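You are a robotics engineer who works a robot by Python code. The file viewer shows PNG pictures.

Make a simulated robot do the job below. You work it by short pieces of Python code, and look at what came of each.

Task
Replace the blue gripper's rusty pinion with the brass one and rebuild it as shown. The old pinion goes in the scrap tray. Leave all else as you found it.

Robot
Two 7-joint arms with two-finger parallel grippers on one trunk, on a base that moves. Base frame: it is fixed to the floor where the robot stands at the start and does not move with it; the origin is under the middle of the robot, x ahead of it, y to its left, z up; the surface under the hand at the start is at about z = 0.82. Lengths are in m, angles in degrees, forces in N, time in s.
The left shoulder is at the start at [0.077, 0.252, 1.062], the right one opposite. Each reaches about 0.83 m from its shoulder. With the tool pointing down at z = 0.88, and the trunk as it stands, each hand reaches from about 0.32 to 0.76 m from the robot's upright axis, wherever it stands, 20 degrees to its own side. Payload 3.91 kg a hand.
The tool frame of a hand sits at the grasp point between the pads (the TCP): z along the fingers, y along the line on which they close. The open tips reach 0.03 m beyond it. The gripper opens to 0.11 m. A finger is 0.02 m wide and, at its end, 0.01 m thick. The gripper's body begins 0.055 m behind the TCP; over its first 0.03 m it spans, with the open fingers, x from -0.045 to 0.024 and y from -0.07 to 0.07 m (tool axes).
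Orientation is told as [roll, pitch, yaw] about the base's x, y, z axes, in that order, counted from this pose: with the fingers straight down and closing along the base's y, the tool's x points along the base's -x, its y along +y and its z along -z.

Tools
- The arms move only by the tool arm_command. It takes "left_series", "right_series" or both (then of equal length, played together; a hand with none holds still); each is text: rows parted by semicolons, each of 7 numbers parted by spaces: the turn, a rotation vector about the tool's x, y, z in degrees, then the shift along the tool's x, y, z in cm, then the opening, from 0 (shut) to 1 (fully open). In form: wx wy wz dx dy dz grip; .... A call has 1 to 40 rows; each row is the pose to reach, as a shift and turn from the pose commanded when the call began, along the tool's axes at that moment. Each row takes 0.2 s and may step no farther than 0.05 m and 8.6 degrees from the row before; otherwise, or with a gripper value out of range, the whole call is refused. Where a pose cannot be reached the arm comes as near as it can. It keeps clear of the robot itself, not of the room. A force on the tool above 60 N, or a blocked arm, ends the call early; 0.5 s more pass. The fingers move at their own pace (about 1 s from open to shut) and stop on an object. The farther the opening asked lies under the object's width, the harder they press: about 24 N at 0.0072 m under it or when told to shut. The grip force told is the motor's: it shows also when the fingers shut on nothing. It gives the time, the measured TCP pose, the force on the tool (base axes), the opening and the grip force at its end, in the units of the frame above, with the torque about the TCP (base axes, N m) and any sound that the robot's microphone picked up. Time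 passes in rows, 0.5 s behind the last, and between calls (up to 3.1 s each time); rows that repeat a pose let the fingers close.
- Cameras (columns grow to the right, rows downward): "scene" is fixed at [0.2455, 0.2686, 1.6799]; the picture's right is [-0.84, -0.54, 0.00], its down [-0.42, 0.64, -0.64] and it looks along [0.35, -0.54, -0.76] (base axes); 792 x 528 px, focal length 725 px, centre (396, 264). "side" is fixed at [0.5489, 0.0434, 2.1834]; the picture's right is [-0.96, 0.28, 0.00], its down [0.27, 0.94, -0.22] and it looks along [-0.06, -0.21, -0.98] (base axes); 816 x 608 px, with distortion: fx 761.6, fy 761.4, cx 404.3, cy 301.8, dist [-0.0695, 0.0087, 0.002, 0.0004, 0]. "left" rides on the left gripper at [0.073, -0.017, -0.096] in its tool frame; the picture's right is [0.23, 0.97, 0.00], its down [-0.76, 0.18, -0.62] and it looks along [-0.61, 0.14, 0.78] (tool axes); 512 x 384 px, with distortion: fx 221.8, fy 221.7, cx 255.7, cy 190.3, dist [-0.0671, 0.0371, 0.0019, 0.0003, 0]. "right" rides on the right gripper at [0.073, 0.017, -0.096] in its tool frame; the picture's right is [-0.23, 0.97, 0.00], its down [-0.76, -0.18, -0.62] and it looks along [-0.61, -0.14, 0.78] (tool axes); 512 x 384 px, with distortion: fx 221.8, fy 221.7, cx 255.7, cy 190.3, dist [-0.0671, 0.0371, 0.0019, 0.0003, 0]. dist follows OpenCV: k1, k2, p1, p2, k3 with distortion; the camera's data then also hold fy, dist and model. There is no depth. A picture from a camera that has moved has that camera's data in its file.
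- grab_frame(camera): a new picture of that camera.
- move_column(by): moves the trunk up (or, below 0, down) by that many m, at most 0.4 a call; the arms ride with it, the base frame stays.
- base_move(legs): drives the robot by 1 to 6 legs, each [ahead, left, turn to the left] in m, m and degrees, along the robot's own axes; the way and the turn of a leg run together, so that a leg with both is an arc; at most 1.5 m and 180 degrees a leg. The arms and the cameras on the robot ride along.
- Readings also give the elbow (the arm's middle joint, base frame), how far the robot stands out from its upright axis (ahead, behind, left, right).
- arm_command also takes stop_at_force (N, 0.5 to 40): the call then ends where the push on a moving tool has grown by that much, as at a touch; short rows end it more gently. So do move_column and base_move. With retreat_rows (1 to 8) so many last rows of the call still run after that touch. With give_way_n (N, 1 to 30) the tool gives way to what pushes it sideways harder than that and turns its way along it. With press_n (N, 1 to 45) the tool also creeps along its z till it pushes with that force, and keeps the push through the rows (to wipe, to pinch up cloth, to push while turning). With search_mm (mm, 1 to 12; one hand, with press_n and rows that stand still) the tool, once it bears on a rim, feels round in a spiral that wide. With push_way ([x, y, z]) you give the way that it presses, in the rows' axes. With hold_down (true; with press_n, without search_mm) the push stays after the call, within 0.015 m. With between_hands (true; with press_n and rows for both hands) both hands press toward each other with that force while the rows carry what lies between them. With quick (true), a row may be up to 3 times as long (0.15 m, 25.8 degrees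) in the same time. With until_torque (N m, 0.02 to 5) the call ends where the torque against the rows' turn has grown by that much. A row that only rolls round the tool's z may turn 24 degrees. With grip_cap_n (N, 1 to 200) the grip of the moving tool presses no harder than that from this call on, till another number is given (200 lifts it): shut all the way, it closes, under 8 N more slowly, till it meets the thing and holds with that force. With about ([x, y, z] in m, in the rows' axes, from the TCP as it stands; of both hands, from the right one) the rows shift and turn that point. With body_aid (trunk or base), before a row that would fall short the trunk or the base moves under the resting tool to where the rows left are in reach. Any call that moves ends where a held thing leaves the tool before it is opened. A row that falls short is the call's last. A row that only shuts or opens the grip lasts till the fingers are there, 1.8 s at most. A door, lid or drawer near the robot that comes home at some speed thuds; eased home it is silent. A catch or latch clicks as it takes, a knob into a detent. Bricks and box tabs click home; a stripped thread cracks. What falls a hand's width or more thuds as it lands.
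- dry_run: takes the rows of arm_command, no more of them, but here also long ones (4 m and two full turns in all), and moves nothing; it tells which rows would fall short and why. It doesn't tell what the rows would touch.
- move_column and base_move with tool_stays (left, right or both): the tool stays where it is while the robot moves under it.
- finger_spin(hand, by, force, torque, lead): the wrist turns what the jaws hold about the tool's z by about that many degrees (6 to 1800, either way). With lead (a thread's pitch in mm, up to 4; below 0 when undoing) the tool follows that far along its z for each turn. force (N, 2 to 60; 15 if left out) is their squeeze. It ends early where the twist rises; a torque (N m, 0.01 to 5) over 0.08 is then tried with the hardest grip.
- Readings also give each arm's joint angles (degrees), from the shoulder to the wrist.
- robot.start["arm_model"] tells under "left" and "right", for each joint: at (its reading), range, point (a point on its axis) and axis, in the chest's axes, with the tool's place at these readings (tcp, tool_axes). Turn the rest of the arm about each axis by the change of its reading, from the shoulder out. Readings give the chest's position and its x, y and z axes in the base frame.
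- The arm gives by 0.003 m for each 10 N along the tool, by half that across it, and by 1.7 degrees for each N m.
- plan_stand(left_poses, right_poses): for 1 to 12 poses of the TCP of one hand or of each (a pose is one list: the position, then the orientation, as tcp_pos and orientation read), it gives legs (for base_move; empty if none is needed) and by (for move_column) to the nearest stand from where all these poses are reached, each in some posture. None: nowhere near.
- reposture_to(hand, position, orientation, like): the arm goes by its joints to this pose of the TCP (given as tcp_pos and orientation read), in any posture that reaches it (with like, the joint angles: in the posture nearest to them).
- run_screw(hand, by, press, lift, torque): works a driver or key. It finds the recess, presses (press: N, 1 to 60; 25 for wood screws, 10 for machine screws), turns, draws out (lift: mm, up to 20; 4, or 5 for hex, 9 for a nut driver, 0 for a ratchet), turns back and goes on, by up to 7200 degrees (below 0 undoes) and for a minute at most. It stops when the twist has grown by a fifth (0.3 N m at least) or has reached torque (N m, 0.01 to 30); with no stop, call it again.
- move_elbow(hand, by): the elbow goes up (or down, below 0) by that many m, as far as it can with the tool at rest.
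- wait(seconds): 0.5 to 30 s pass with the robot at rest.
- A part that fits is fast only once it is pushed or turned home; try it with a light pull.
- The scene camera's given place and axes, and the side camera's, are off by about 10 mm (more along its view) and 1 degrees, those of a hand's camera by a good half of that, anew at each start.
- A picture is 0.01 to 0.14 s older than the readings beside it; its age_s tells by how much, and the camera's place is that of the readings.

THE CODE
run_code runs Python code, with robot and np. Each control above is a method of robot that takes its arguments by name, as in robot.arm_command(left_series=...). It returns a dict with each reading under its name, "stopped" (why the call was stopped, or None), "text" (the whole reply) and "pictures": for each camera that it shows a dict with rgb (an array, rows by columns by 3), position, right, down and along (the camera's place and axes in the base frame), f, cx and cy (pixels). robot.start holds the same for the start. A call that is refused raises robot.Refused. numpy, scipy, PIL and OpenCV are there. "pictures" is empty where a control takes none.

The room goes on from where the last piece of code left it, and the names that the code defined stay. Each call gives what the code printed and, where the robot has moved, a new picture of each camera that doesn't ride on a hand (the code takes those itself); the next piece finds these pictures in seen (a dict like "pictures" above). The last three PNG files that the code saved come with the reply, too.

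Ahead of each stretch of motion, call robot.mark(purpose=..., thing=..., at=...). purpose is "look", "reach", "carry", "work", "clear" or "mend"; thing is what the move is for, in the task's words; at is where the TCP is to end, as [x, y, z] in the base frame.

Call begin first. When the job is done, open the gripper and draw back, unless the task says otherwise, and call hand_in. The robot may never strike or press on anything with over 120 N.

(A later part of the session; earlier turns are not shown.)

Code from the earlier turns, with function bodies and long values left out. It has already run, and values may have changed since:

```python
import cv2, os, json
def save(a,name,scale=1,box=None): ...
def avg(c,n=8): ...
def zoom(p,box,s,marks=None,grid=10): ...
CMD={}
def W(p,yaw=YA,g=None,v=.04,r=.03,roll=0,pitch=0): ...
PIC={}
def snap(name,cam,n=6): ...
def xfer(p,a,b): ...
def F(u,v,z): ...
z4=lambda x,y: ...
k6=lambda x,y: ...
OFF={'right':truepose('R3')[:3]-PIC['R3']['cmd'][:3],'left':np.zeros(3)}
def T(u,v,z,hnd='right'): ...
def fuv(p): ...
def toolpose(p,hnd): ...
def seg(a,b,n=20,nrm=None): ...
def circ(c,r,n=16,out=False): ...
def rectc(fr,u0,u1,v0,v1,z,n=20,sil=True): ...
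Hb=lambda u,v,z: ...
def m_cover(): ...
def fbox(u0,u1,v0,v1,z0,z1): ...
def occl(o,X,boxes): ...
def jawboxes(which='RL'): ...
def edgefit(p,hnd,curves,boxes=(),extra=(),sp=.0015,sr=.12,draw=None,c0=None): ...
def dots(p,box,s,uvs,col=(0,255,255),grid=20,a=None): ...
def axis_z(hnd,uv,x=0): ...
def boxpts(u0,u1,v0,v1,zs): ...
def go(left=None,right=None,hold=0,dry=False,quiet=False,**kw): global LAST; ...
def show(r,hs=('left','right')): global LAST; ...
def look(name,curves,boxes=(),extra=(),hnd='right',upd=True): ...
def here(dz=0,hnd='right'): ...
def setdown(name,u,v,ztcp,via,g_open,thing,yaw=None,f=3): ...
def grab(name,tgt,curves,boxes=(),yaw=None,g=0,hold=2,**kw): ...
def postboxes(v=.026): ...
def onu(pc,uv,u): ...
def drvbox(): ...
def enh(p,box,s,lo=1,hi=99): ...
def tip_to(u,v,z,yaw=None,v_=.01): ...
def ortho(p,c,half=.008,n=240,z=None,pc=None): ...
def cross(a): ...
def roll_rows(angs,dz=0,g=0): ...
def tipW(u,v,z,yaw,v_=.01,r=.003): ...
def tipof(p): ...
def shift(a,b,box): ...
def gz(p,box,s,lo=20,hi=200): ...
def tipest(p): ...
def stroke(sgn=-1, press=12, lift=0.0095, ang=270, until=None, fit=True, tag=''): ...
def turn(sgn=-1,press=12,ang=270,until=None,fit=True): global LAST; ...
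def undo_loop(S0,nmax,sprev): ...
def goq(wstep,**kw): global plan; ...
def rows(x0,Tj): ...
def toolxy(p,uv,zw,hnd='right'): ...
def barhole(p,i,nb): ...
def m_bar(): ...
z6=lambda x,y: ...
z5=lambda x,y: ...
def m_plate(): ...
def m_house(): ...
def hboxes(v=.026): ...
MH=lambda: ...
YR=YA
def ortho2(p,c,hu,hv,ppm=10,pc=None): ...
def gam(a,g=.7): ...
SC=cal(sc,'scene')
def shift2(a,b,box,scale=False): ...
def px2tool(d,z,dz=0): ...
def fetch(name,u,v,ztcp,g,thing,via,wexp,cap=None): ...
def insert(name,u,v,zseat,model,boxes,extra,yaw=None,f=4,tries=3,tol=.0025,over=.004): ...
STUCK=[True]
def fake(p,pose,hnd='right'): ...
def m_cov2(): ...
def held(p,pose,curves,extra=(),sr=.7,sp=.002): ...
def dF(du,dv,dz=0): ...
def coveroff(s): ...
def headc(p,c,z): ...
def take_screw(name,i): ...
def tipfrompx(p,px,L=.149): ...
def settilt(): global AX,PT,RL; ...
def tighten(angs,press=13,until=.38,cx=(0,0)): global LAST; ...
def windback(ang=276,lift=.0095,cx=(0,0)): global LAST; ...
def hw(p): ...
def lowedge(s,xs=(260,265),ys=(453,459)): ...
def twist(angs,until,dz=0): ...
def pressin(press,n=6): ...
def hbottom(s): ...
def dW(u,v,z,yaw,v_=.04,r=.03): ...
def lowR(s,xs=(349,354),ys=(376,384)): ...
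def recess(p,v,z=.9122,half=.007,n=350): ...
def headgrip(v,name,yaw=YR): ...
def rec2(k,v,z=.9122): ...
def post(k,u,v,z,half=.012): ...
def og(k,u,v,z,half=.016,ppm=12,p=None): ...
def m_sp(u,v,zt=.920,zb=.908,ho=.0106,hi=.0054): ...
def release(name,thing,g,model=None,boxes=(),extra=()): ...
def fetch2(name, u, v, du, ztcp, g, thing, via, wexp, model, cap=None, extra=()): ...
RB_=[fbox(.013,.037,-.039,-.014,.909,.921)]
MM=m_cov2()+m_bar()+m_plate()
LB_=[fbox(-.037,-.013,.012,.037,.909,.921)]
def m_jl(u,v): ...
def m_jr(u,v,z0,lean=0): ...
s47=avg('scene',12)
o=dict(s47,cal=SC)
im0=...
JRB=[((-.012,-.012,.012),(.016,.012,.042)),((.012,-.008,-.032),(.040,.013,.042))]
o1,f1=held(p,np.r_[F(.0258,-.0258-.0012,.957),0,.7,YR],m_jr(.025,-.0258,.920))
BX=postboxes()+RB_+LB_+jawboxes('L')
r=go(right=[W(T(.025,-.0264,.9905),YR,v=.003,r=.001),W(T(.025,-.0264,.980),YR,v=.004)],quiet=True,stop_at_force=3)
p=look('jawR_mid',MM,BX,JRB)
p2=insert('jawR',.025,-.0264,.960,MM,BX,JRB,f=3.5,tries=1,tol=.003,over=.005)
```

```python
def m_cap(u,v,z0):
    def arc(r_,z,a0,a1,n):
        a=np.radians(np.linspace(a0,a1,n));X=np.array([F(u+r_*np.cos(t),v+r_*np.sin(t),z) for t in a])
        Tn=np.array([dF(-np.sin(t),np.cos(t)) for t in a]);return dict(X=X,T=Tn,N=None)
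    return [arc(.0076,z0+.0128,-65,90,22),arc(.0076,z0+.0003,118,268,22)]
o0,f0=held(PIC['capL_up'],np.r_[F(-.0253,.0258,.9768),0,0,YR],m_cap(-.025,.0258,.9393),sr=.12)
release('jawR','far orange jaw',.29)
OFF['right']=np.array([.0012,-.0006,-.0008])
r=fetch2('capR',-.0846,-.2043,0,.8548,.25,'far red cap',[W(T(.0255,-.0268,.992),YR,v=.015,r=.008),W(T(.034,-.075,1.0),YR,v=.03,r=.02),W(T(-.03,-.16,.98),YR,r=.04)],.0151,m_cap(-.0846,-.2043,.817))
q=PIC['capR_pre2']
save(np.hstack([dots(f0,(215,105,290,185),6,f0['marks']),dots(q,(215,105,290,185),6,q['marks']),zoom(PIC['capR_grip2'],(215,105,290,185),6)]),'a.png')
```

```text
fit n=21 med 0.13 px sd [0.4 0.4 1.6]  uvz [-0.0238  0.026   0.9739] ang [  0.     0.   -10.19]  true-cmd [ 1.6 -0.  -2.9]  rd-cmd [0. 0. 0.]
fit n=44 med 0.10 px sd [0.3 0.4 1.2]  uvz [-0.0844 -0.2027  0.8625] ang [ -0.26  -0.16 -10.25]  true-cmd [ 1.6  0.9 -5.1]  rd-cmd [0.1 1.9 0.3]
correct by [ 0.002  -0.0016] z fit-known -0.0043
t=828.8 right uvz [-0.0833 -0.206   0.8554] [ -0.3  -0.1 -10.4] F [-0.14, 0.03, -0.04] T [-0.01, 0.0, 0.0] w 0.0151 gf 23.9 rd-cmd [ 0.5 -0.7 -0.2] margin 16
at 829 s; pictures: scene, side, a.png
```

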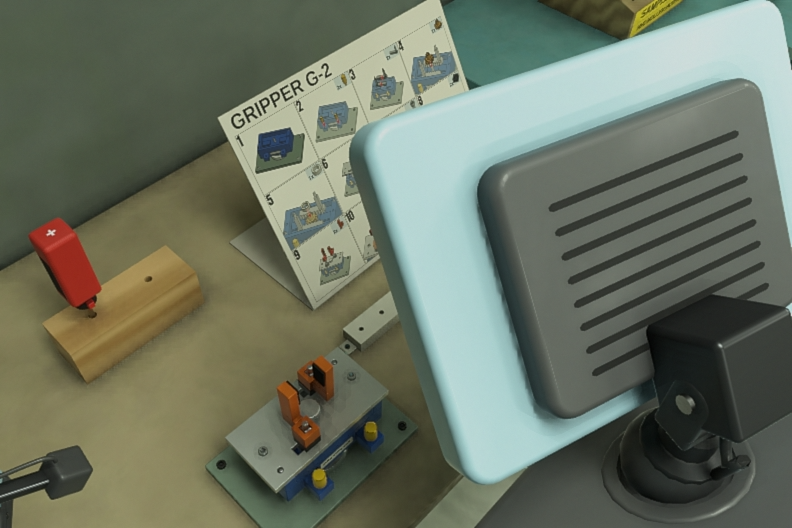

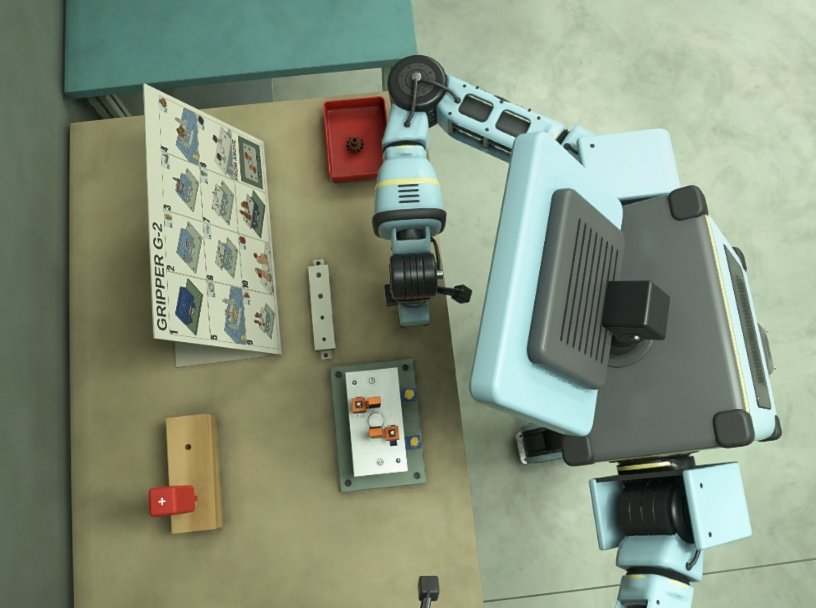

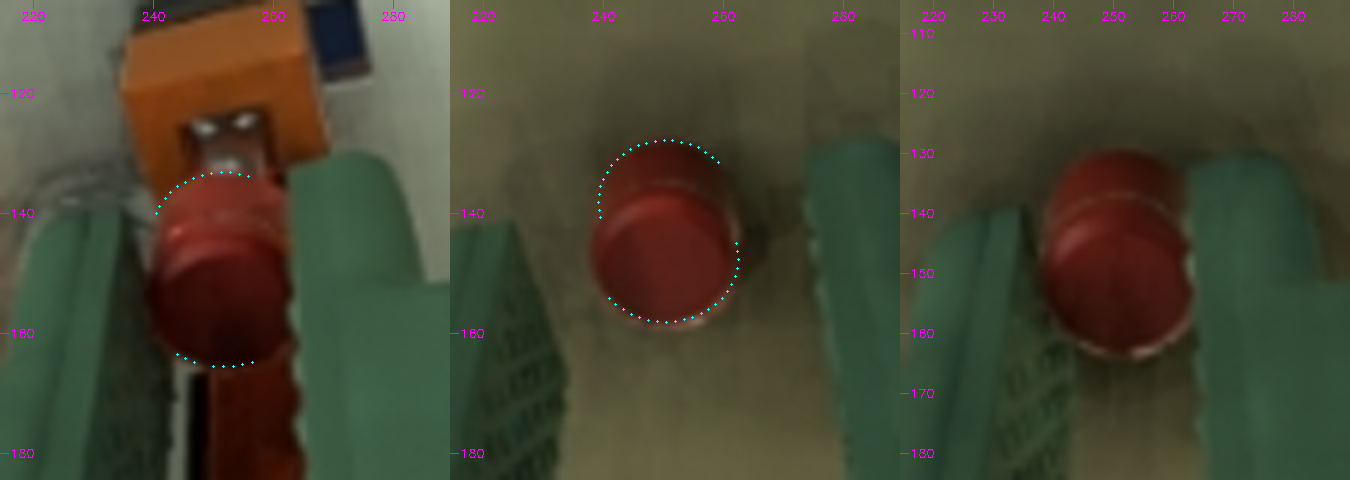

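```python
o1,f1=held(PIC['capR_grip2'],np.r_[F(.0275,-.0265,.9745),0,0,YR],m_cap(.025,-.0265,.9393),sr=.12)
a0=fuv(o0);a1=fuv(o1)
du0=a0[0]+.025+.52*(a0[2]-.9768);du1=a1[0]-.025+.52*(a1[2]-.9773);print('du ref',du0,'(true -0.0003) new',du1)
UC=.025+du1-(du0+.0003);print(UC)
robot.mark(purpose='carry',thing='far red cap',at=F(UC,-.0265,.9773).tolist())
r=go(right=[W(here(.08),YR,r=.05),W(T(.022,-.135,.995),YR,r=.05),W(T(.032,-.07,1.0),YR,v=.035,r=.015),W(T(UC+.001,-.032,.998),YR,v=.02,r=.005),W(T(UC,-.0265,.990),YR,v=.008)])
CPB=[((-.01,-.009,.02),(.012,.009,.039))]
BX=jawboxes('RL')
p=look('capR_up2',MM,BX,CPB)
s48=avg('scene',12);o=dict(s48,cal=SC)
save(np.hstack([zoom(p,(205,85,300,185),6),zoom(PIC['capR_up'],(205,85,300,185),6)]),'a.png')
save(np.hstack([og('capR_up2',.025,-.0265,.9393),og('capR_up2',0,-.0265,.986),og('capR_up2',-.025,.024,.9474),cv2.resize(zoom(s48,(290,345,338,393),8),(384,384))]),'b.png')
```

```text
fit n=22 med 0.11 px sd [0.4 0.4 1.5]  uvz [ 0.0289 -0.0267  0.9729] ang [  0.    -0.01 -10.19]  true-cmd [ 1.4 -0.5 -1.6]  rd-cmd [0. 0. 0.]
du ref -0.0002668678541462284 (true -0.0003) new 0.0016600508068222671
0.026626918660968498
t=831.5 right uvz [ 0.0254 -0.0252  0.9899] [ -0.3  -0.1 -10.5] F [0.0, -1.0, -0.7] T [0.06, -0.01, 0.0] w 0.0151 gf 23.9 rd-cmd [ 0.3  0.9 -0.9] margin 17
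fit n=158 med 0.22 px sd [0.4 0.5 0.2]  uvz [ 0.0266 -0.0262  0.9886] ang [ -0.34  -0.1  -10.3 ]  true-cmd [ 1.2 -0.3 -2.2]  rd-cmd [ 0.3  0.9 -0.9]
at 832 s; pictures: scene, side, a.png, b.png
```

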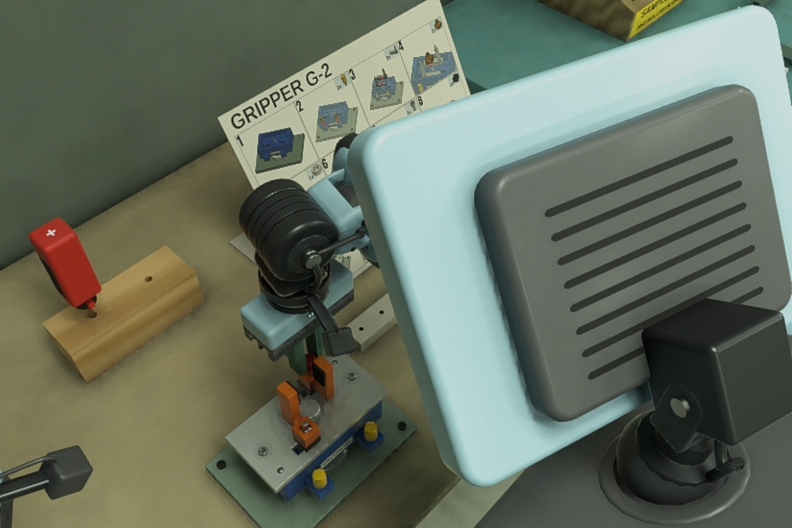

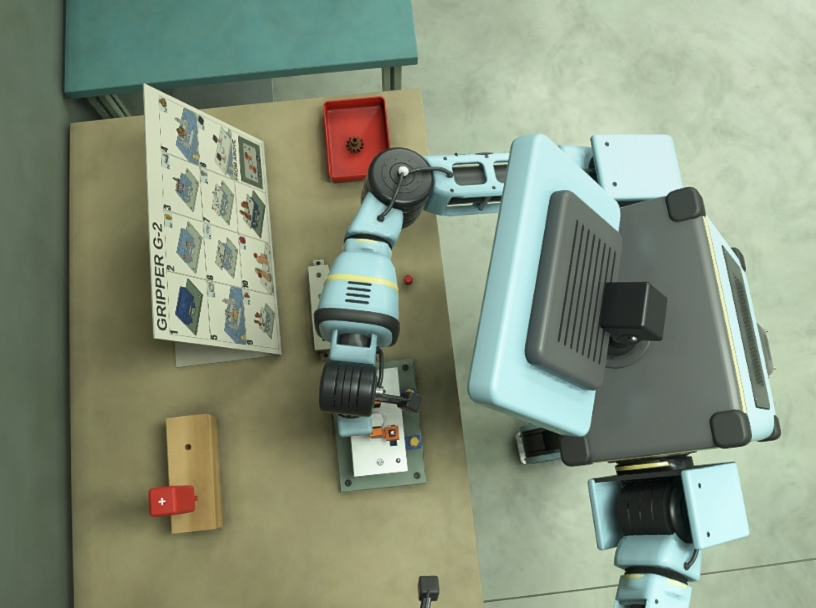

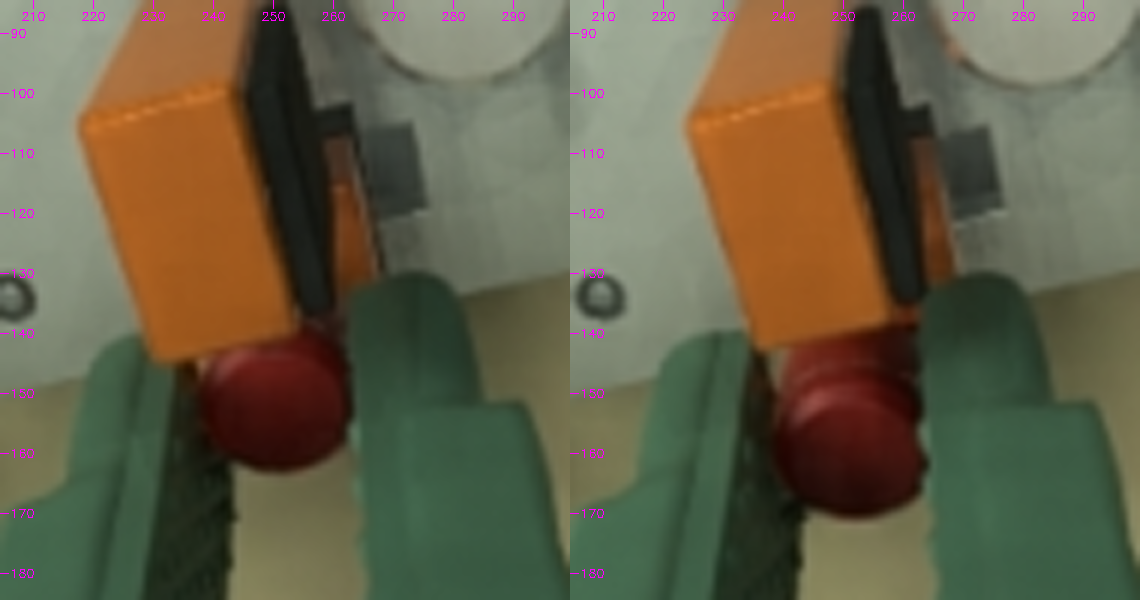

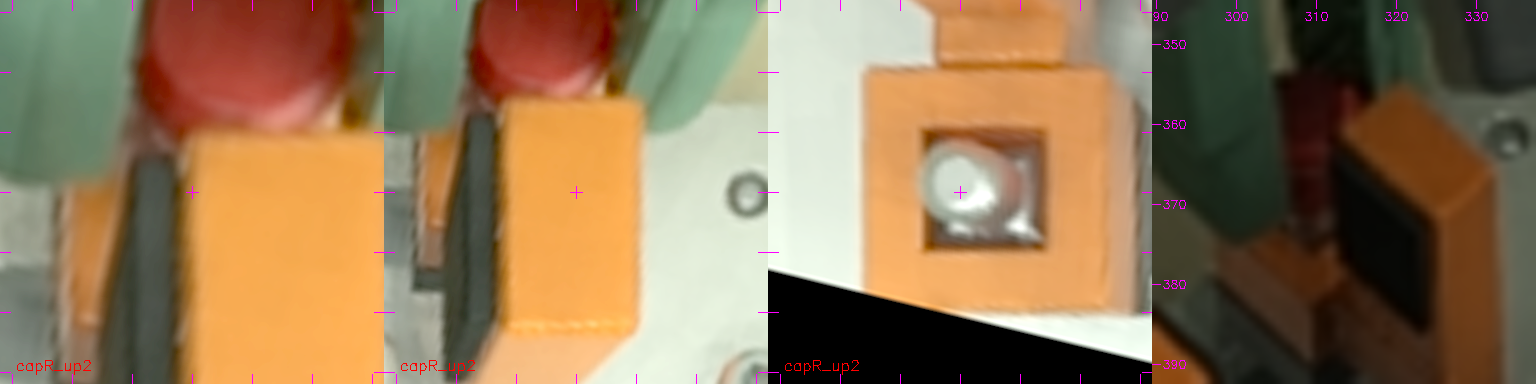

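```python
r=go(right=[W(T(UC,-.0262,.9745),YR,v=.002)],stop_at_force=4)
p=look('capR_touch',MM,BX,CPB)
s49=avg('scene',12)
save(np.hstack([zoom(p,(205,85,300,185),6),gam(zoom(s49,(285,345,335,395),12))]),'a.png')
```

```text
t=833.9 right uvz [ 0.0264 -0.0267  0.979 ] [ -0.3  -0.2 -10.3] F [-0.5, -0.6, -0.7] T [-0.05, -0.01, -0.04] w 0.0151 gf 24.1 rd-cmd [ 0.9 -0.8  0. ] margin 18
   | heard: snap
   | stopped in row 9 (right hand): the force on the tool changed by as much as was asked; the commanded pose now lies on the row's line, as far along as the tool got
fit n=152 med 0.20 px sd [0.3 0.5 0.2]  uvz [ 0.0275 -0.0263  0.9769] ang [ -0.43   0.08 -10.23]  true-cmd [ 2.1 -0.5 -2.1]  rd-cmd [ 0.9 -0.8  0. ]
at 834 s; pictures: scene, side, a.png
```

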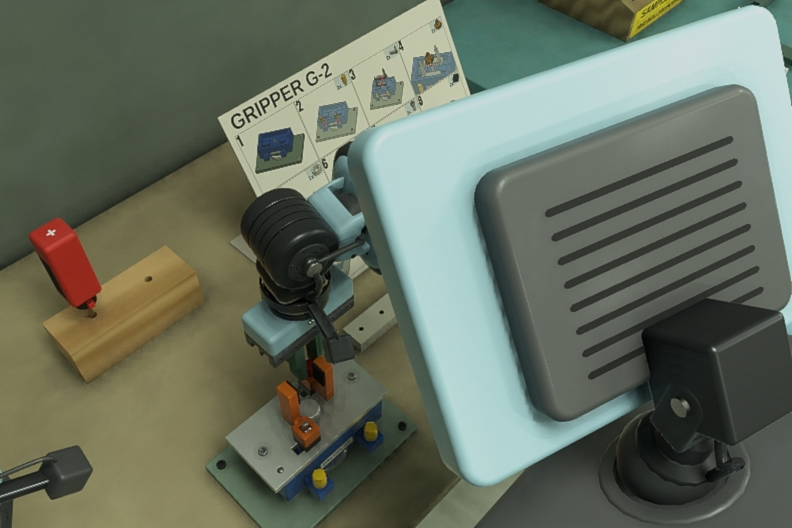

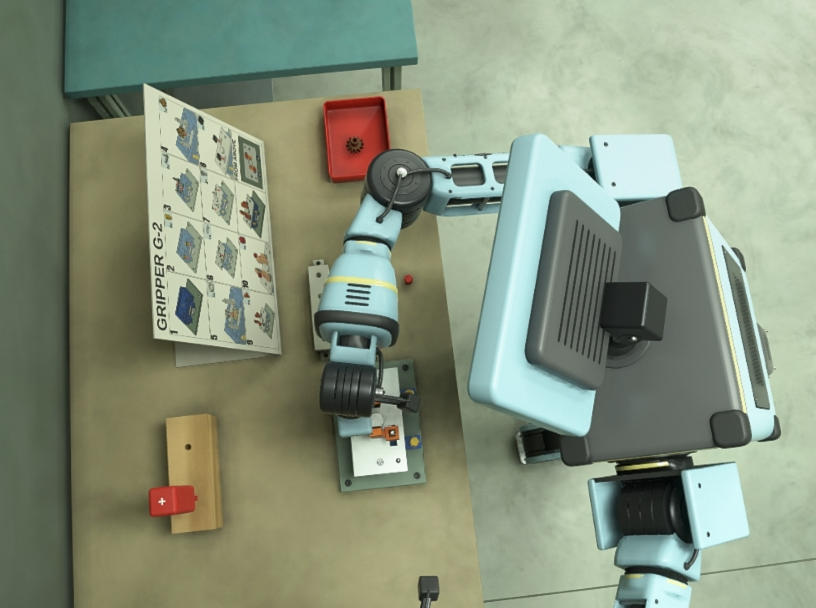

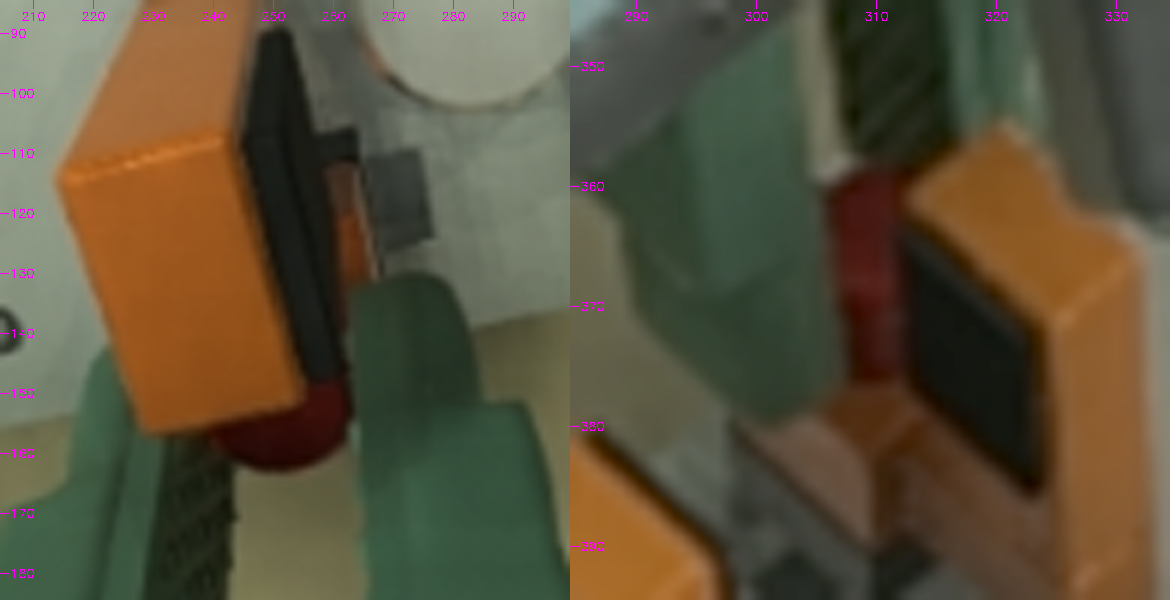

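```python
def presspull(name,thing):
    robot.mark(purpose='work',thing=thing,at=(CMD['right'][:3]+OFF['right']).tolist())
    r=go(right=[W(here(-.007),YR,v=.002)],stop_at_force=12)
    p=look(name+'_pressed',MM,BX,CPB,upd=False)
    r=go(right=[W(here(.006),YR,v=.0012)],stop_at_force=3.5)
    p2=look(name+'_pulled',MM,BX,CPB)
    return r,p,p2
r,p,p2=presspull('capR','far red cap')
save(np.hstack([zoom(x,(205,85,300,185),5) for x in(PIC['capR_touch'],p,p2)]),'a.png')
```

```text
t=835.0 right uvz [ 0.0264 -0.0268  0.9788] [ -0.1  -0.3 -10.2] F [1.1, -0.9, 9.7] T [-0.03, 0.05, 0.0] w 0.0151 gf 23.7 rd-cmd [ 0.9 -0.9  6.8] margin 18
fit n=152 med 0.20 px sd [0.3 0.4 0.2]  uvz [ 0.0273 -0.0265  0.9767] ang [ -0.26  -0.17 -10.26]  true-cmd [ 1.9 -0.7  4.8]  rd-cmd [ 0.9 -0.9  6.8]
t=836.6 right uvz [ 0.0263 -0.0268  0.9789] [ -0.2  -0.2 -10.2] F [-0.9, -0.5, 0.6] T [0.02, -0.01, 0.03] w 0.0151 gf 24.1 rd-cmd [ 0.8 -0.9  0.9] margin 18
fit n=151 med 0.20 px sd [0.3 0.4 0.2]  uvz [ 0.0273 -0.0265  0.9768] ang [ -0.32  -0.01 -10.21]  true-cmd [ 1.9 -0.7 -1.2]  rd-cmd [ 0.8 -0.9  0.9]
at 837 s; pictures: scene, side, a.png
```

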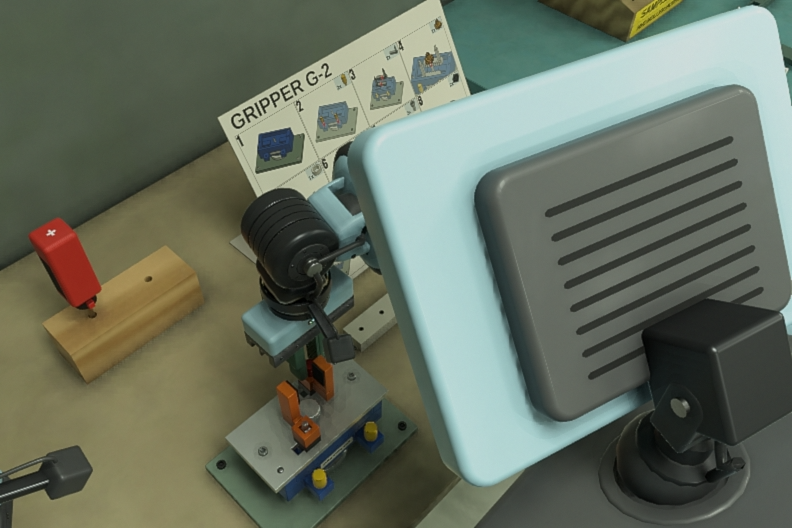

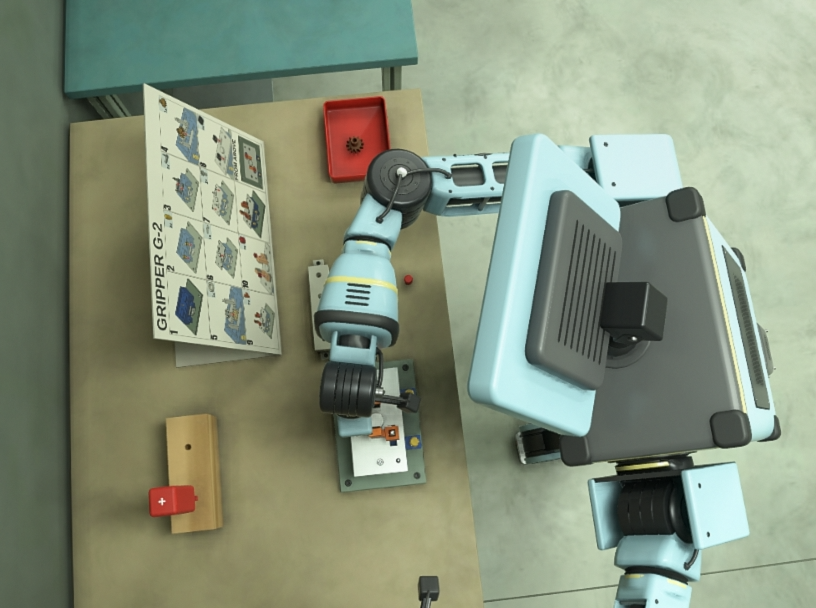

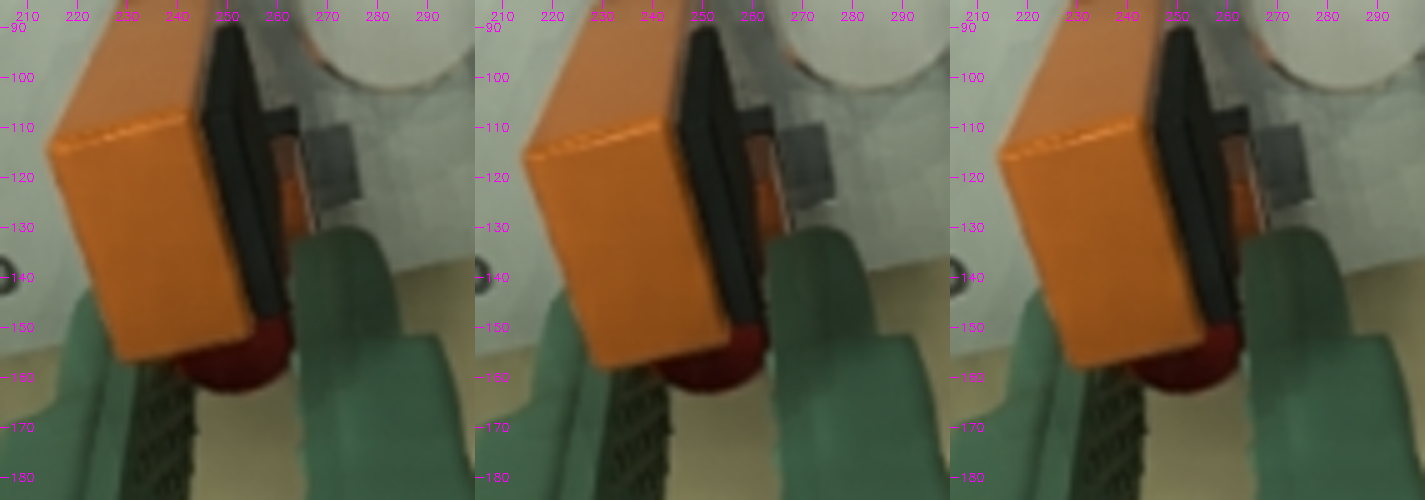

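```python
r=go(right=[W(here(.0042),YR,v=.0012)],hold=2,stop_at_force=5)
p2=look('capR_pulled',MM,BX,CPB,upd=False)
save(np.hstack([zoom(x,(205,85,300,185),5) for x in(PIC['capR_pressed'],p2)]),'a.png')
```

```text
t=838.2 right uvz [ 0.0271 -0.0254  0.9812] [ -0.4  -0.2 -10.3] F [-0.25, 0.16, -2.76] T [-0.05, 0.01, -0.01] w 0.0151 gf 24.1 rd-cmd [ 1.8  0.4 -1. ] margin 18
fit n=154 med 0.21 px sd [0.3 0.5 0.2]  uvz [ 0.0274 -0.0263  0.9798] ang [ -0.37  -0.05 -10.26]  true-cmd [ 2.  -0.5 -2.4]  rd-cmd [ 1.8  0.4 -1. ]
at 838 s; pictures: scene, side, a.png
```

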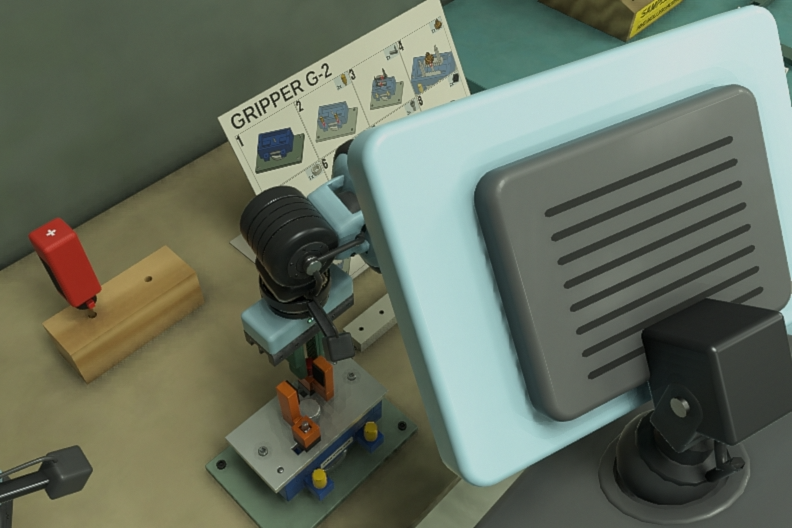

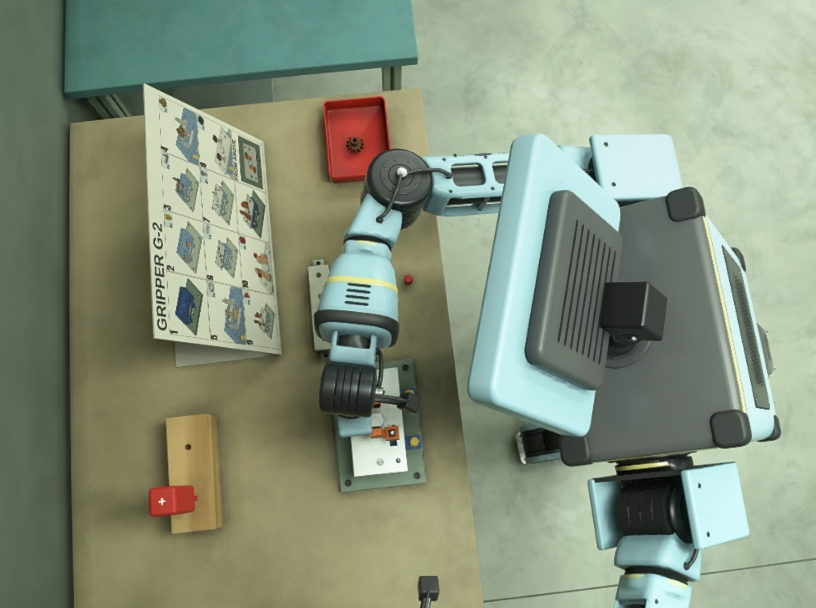

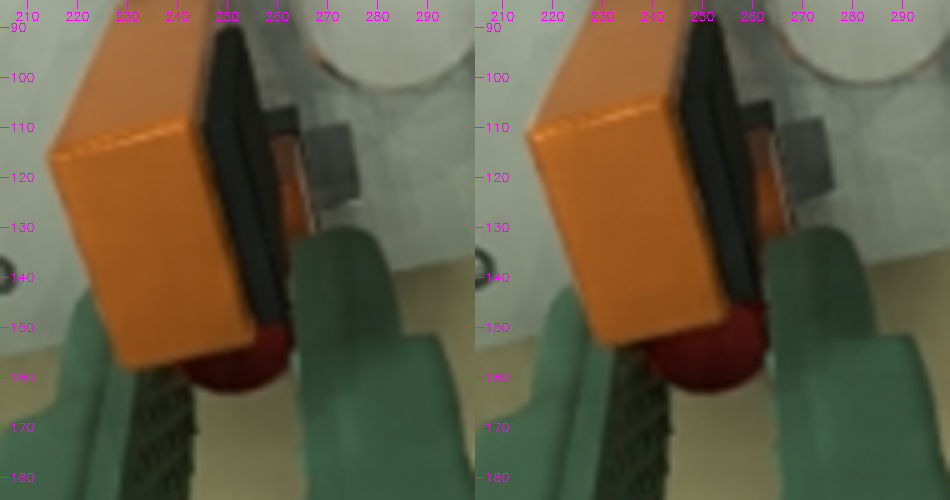

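```python
s50=avg('scene',16)
r=go(right=[W(here(-.0095),YR,v=.002)],stop_at_force=14)
p=look('capR_pressed2',MM,BX,CPB,upd=False)
s51=avg('scene',16)
save(np.hstack([gam(zoom(s,(285,345,335,405),10),.55) for s in(s49,s50,s51)]),'a.png')
save(np.hstack([enh(PIC[k],(255,100,285,135),16) for k in('capR_pressed','capR_pulled','capR_pressed2')]),'b.png')
```

```text
t=839.8 right uvz [ 0.0264 -0.0267  0.9784] [ -0.2  -0.3 -10.4] F [0.9, -0.3, 9.3] T [-0.03, 0.07, 0.02] w 0.0151 gf 24.2 rd-cmd [ 0.9 -0.8  5.7] margin 18
fit n=151 med 0.22 px sd [0.3 0.3 0.2]  uvz [ 0.0272 -0.0267  0.9768] ang [ -0.18  -0.2  -10.27]  true-cmd [ 1.7 -0.9  4.1]  rd-cmd [ 0.9 -0.8  5.7]
at 840 s; pictures: scene, side, a.png, b.png
```

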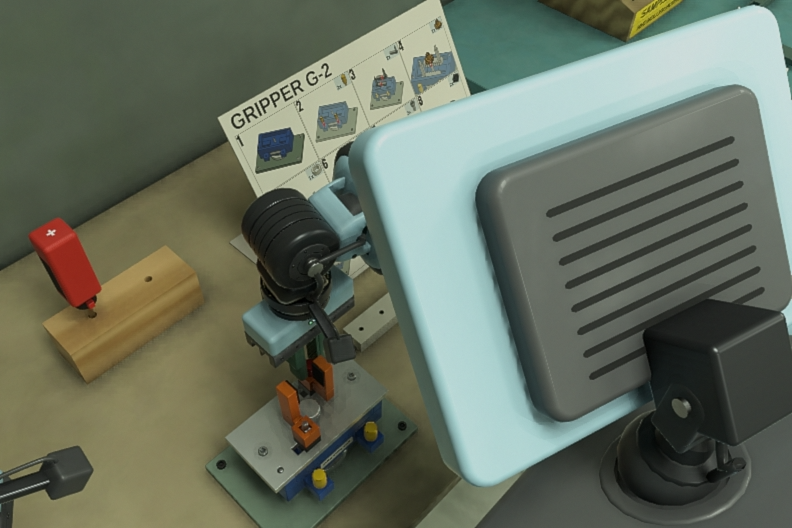

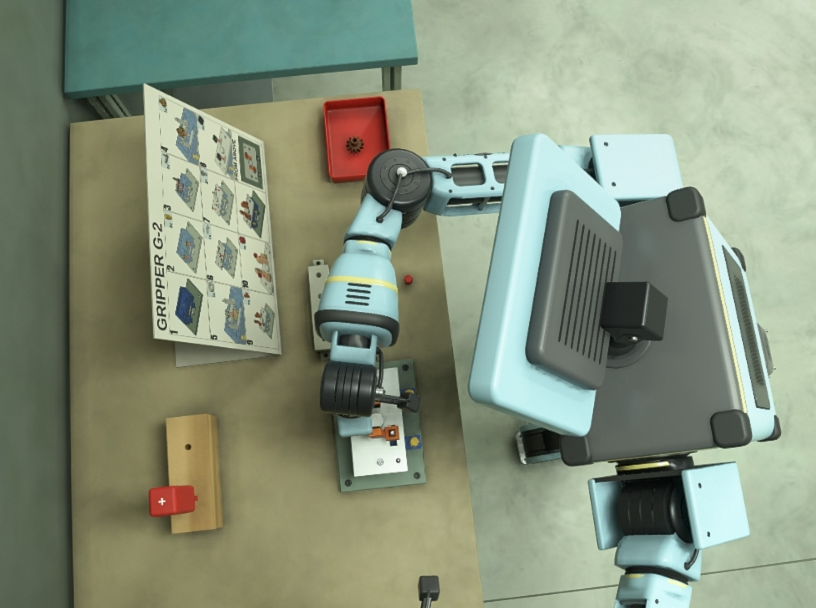

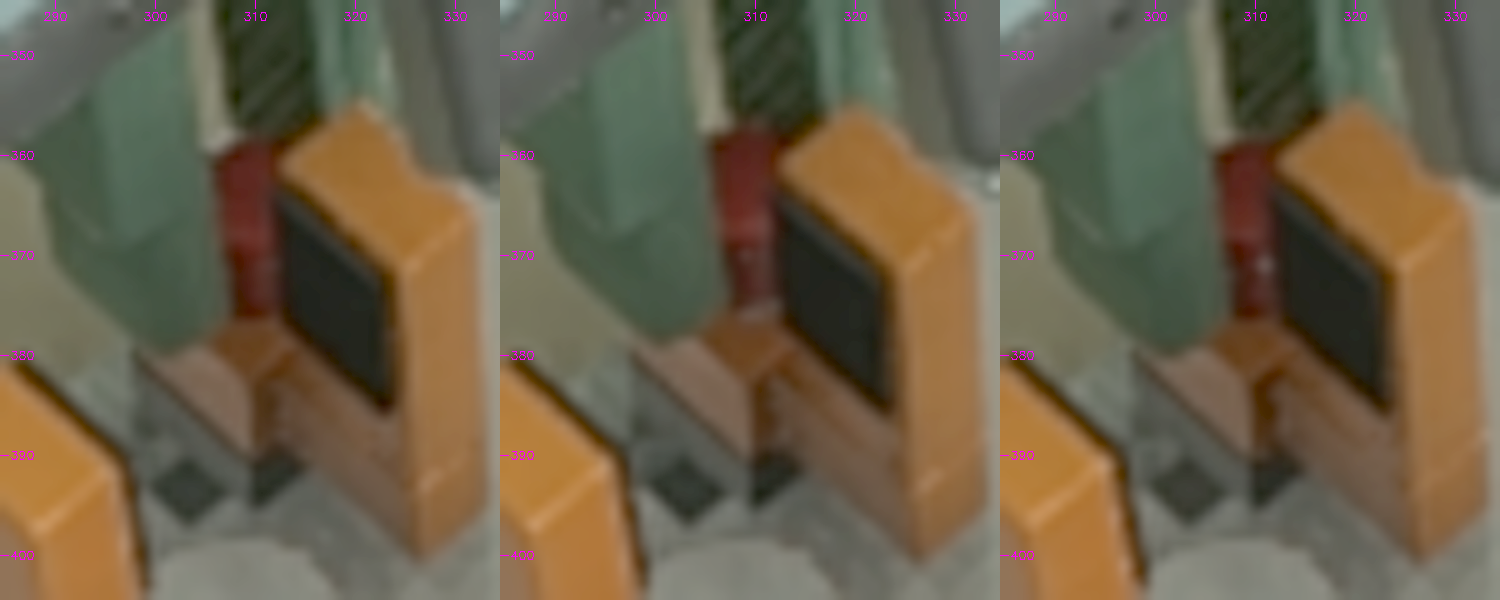

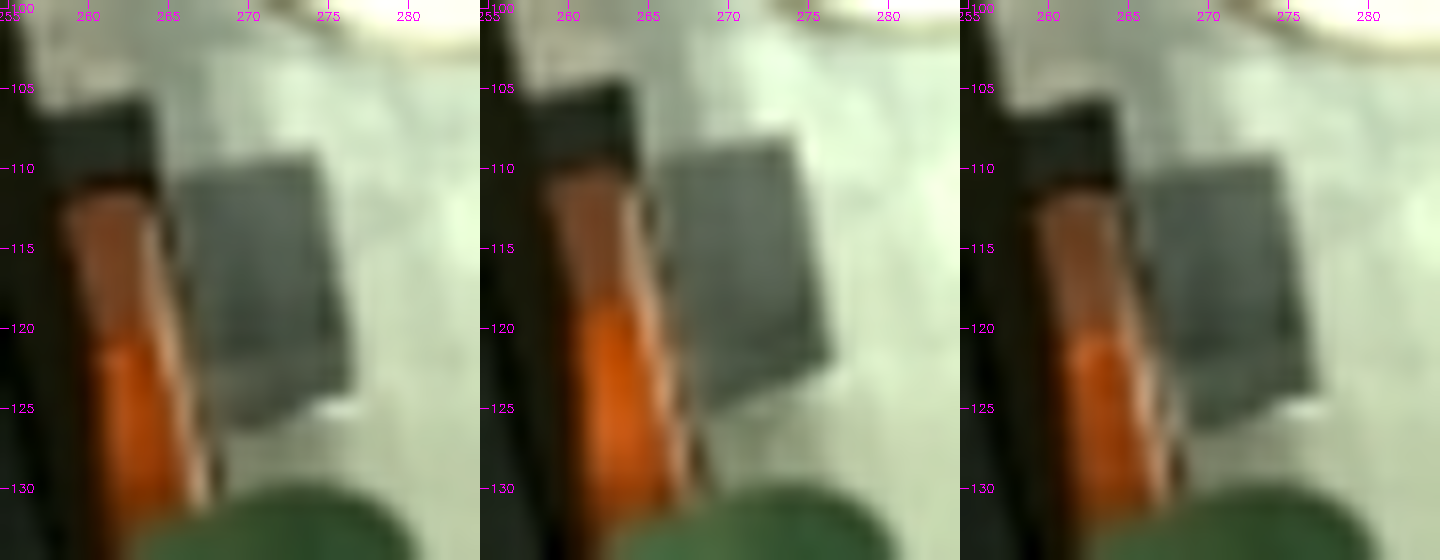

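```python
robot.mark(purpose='clear',thing='far red cap',at=F(.027,-.0265,1.0).tolist())
r=go(right=[W(here(.0055),YR,v=.003,r=0),W(here(.0055),YR,.25)],hold=1,quiet=True);print(r['right_grip_width'],r['right_wrist_force'])
assert r['right_grip_width']>.022
snap('capR_rel','right')
OFF['right']=np.array([.0012,-.0006,-.0012])
r=fetch2('capL',-.0834,-.2553,-.002,.8548,.25,'near red cap',[W(T(.0275,-.0268,.997),YR,v=.015,r=.008),W(T(.034,-.075,1.003),YR,v=.03,r=.02),W(T(-.03,-.19,.98),YR,r=.04)],.0151,m_cap(-.0834,-.2553,.817))
q=PIC['capL_pre2']
save(np.hstack([zoom(PIC['capL_up'],(215,105,290,185),6),dots(q,(215,105,290,185),6,q['marks']),zoom(PIC['capL_grip2'],(215,105,290,185),6)]),'a.png')
```

```text
0.0274 [-0.4, -0.3, -0.4]
fit n=44 med 0.11 px sd [0.3 0.4 1.2]  uvz [-0.0826 -0.2553  0.8619] ang [ -0.28  -0.09 -10.38]  true-cmd [ 4.  -1.1 -6.1]  rd-cmd [ 0.9 -1.6  0.6]
correct by [-0.0004  0.    ] z fit-known -0.0049
t=846.8 right uvz [-0.0861 -0.2561  0.8566] [ -0.3  -0.2 -10.4] F [0.09, 0.15, -0.02] T [0.02, -0.02, 0.04] w 0.015 gf 23.9 rd-cmd [ 0.8 -1.4  0.6] margin 12
at 847 s; pictures: scene, side, a.png
```

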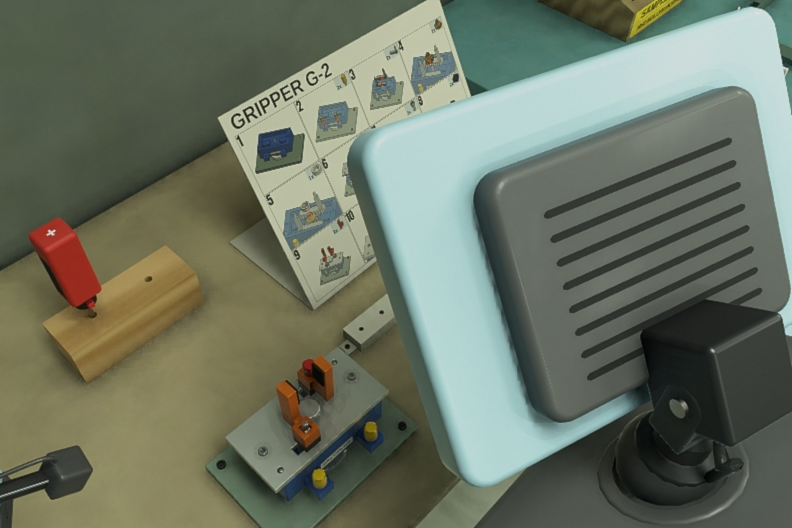

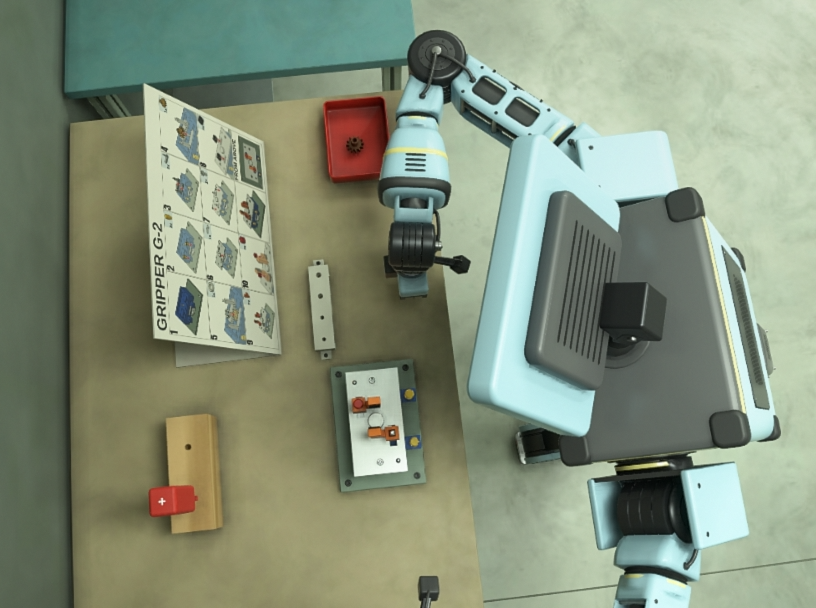

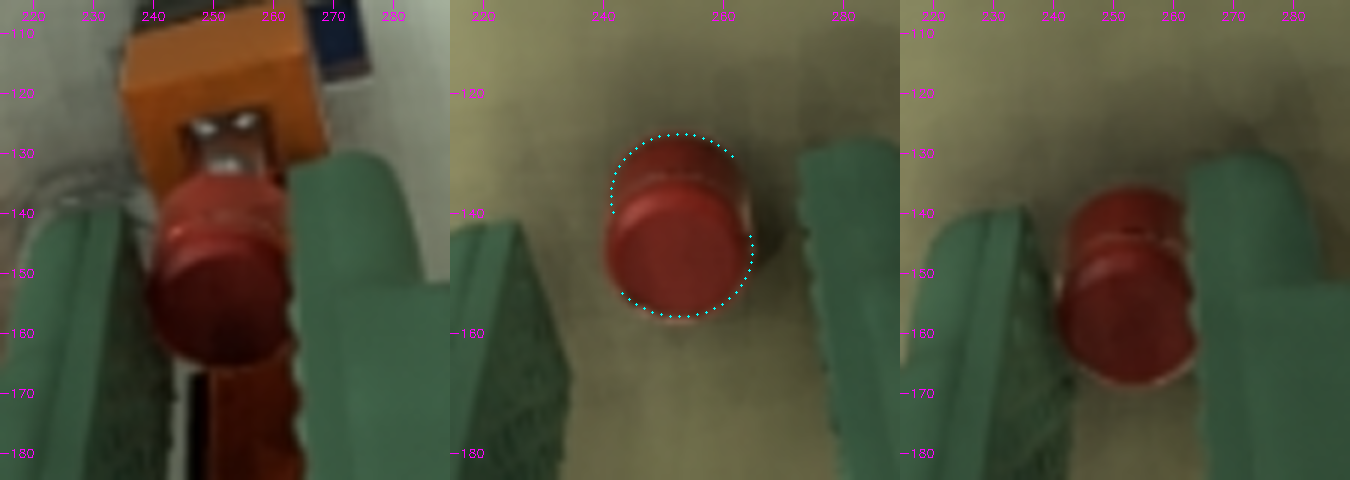

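```python
o1,f1=held(PIC['capL_grip2'],np.r_[F(-.0255,.024,.9745),0,0,YR],m_cap(-.025,.024,.9393),sr=.12)
a1=fuv(o1);du1=a1[0]+.025+.52*(a1[2]-.978);UC=-.0248+du1;print(du1,UC)
robot.mark(purpose='carry',thing='near red cap',at=F(UC,.024,.978).tolist())
r=go(right=[W(here(.08),YR,r=.05),W(T(-.05,-.13,.995),YR,r=.05),W(T(-.038,-.015,1.0),YR,v=.04,r=.015),W(T(UC-.002,.018,.999),YR,v=.02,r=.005),W(T(UC,.024,.9915),YR,v=.008)])
p=look('capL_up2',MM,BX,CPB)
o1,f1=held(p,np.r_[F(-.0255,.024,.9745),0,0,YR],m_cap(-.025,.024,.9393),sr=.12)
a1=fuv(o1);print(a1[0]+.025+.52*(a1[2]-.978))
save(np.hstack([zoom(p,(215,100,295,185),6),zoom(PIC['capL_up'],(215,100,295,185),6)]),'a.png')
save(np.hstack([og('capL_up2',-.025,.024,.9393),og('capR_pulled',-.025,.024,.9474),og('capR_pressed2',-.025,.024,.9474),og('capR_pressed2',-.025,.024,.9393)]),'b.png')
```

```text
fit n=20 med 0.11 px sd [0.4 0.4 1.5]  uvz [-0.0254  0.0234  0.9732] ang [ -0.     0.   -10.19]  true-cmd [ 0.  -0.6 -1.3]  rd-cmd [0. 0. 0.]
-0.0028435203966297303 -0.02764352039662973
t=849.8 right uvz [-0.0284  0.0249  0.9936] [ -0.3  -0.2 -10.4] F [-0.2, 0.8, 0.5] T [-0.02, -0.01, 0.01] w 0.015 gf 24.1 rd-cmd [0.6 0.4 0.9] margin 18
fit n=128 med 0.15 px sd [0.3 0.4 0.3]  uvz [-0.0278  0.024   0.9911] ang [ -0.32  -0.11 -10.23]  true-cmd [ 1.  -0.6 -1.6]  rd-cmd [0.6 0.4 0.9]
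fit n=18 med 0.08 px sd [0.5 0.4 2.3]  uvz [-0.0249  0.0237  0.9725] ang [ -0.     0.   -10.19]  true-cmd [ 0.5 -0.4 -2. ]  rd-cmd [0. 0. 0.]
-0.0027491751009771
at 850 s; pictures: scene, side, a.png, b.png
```

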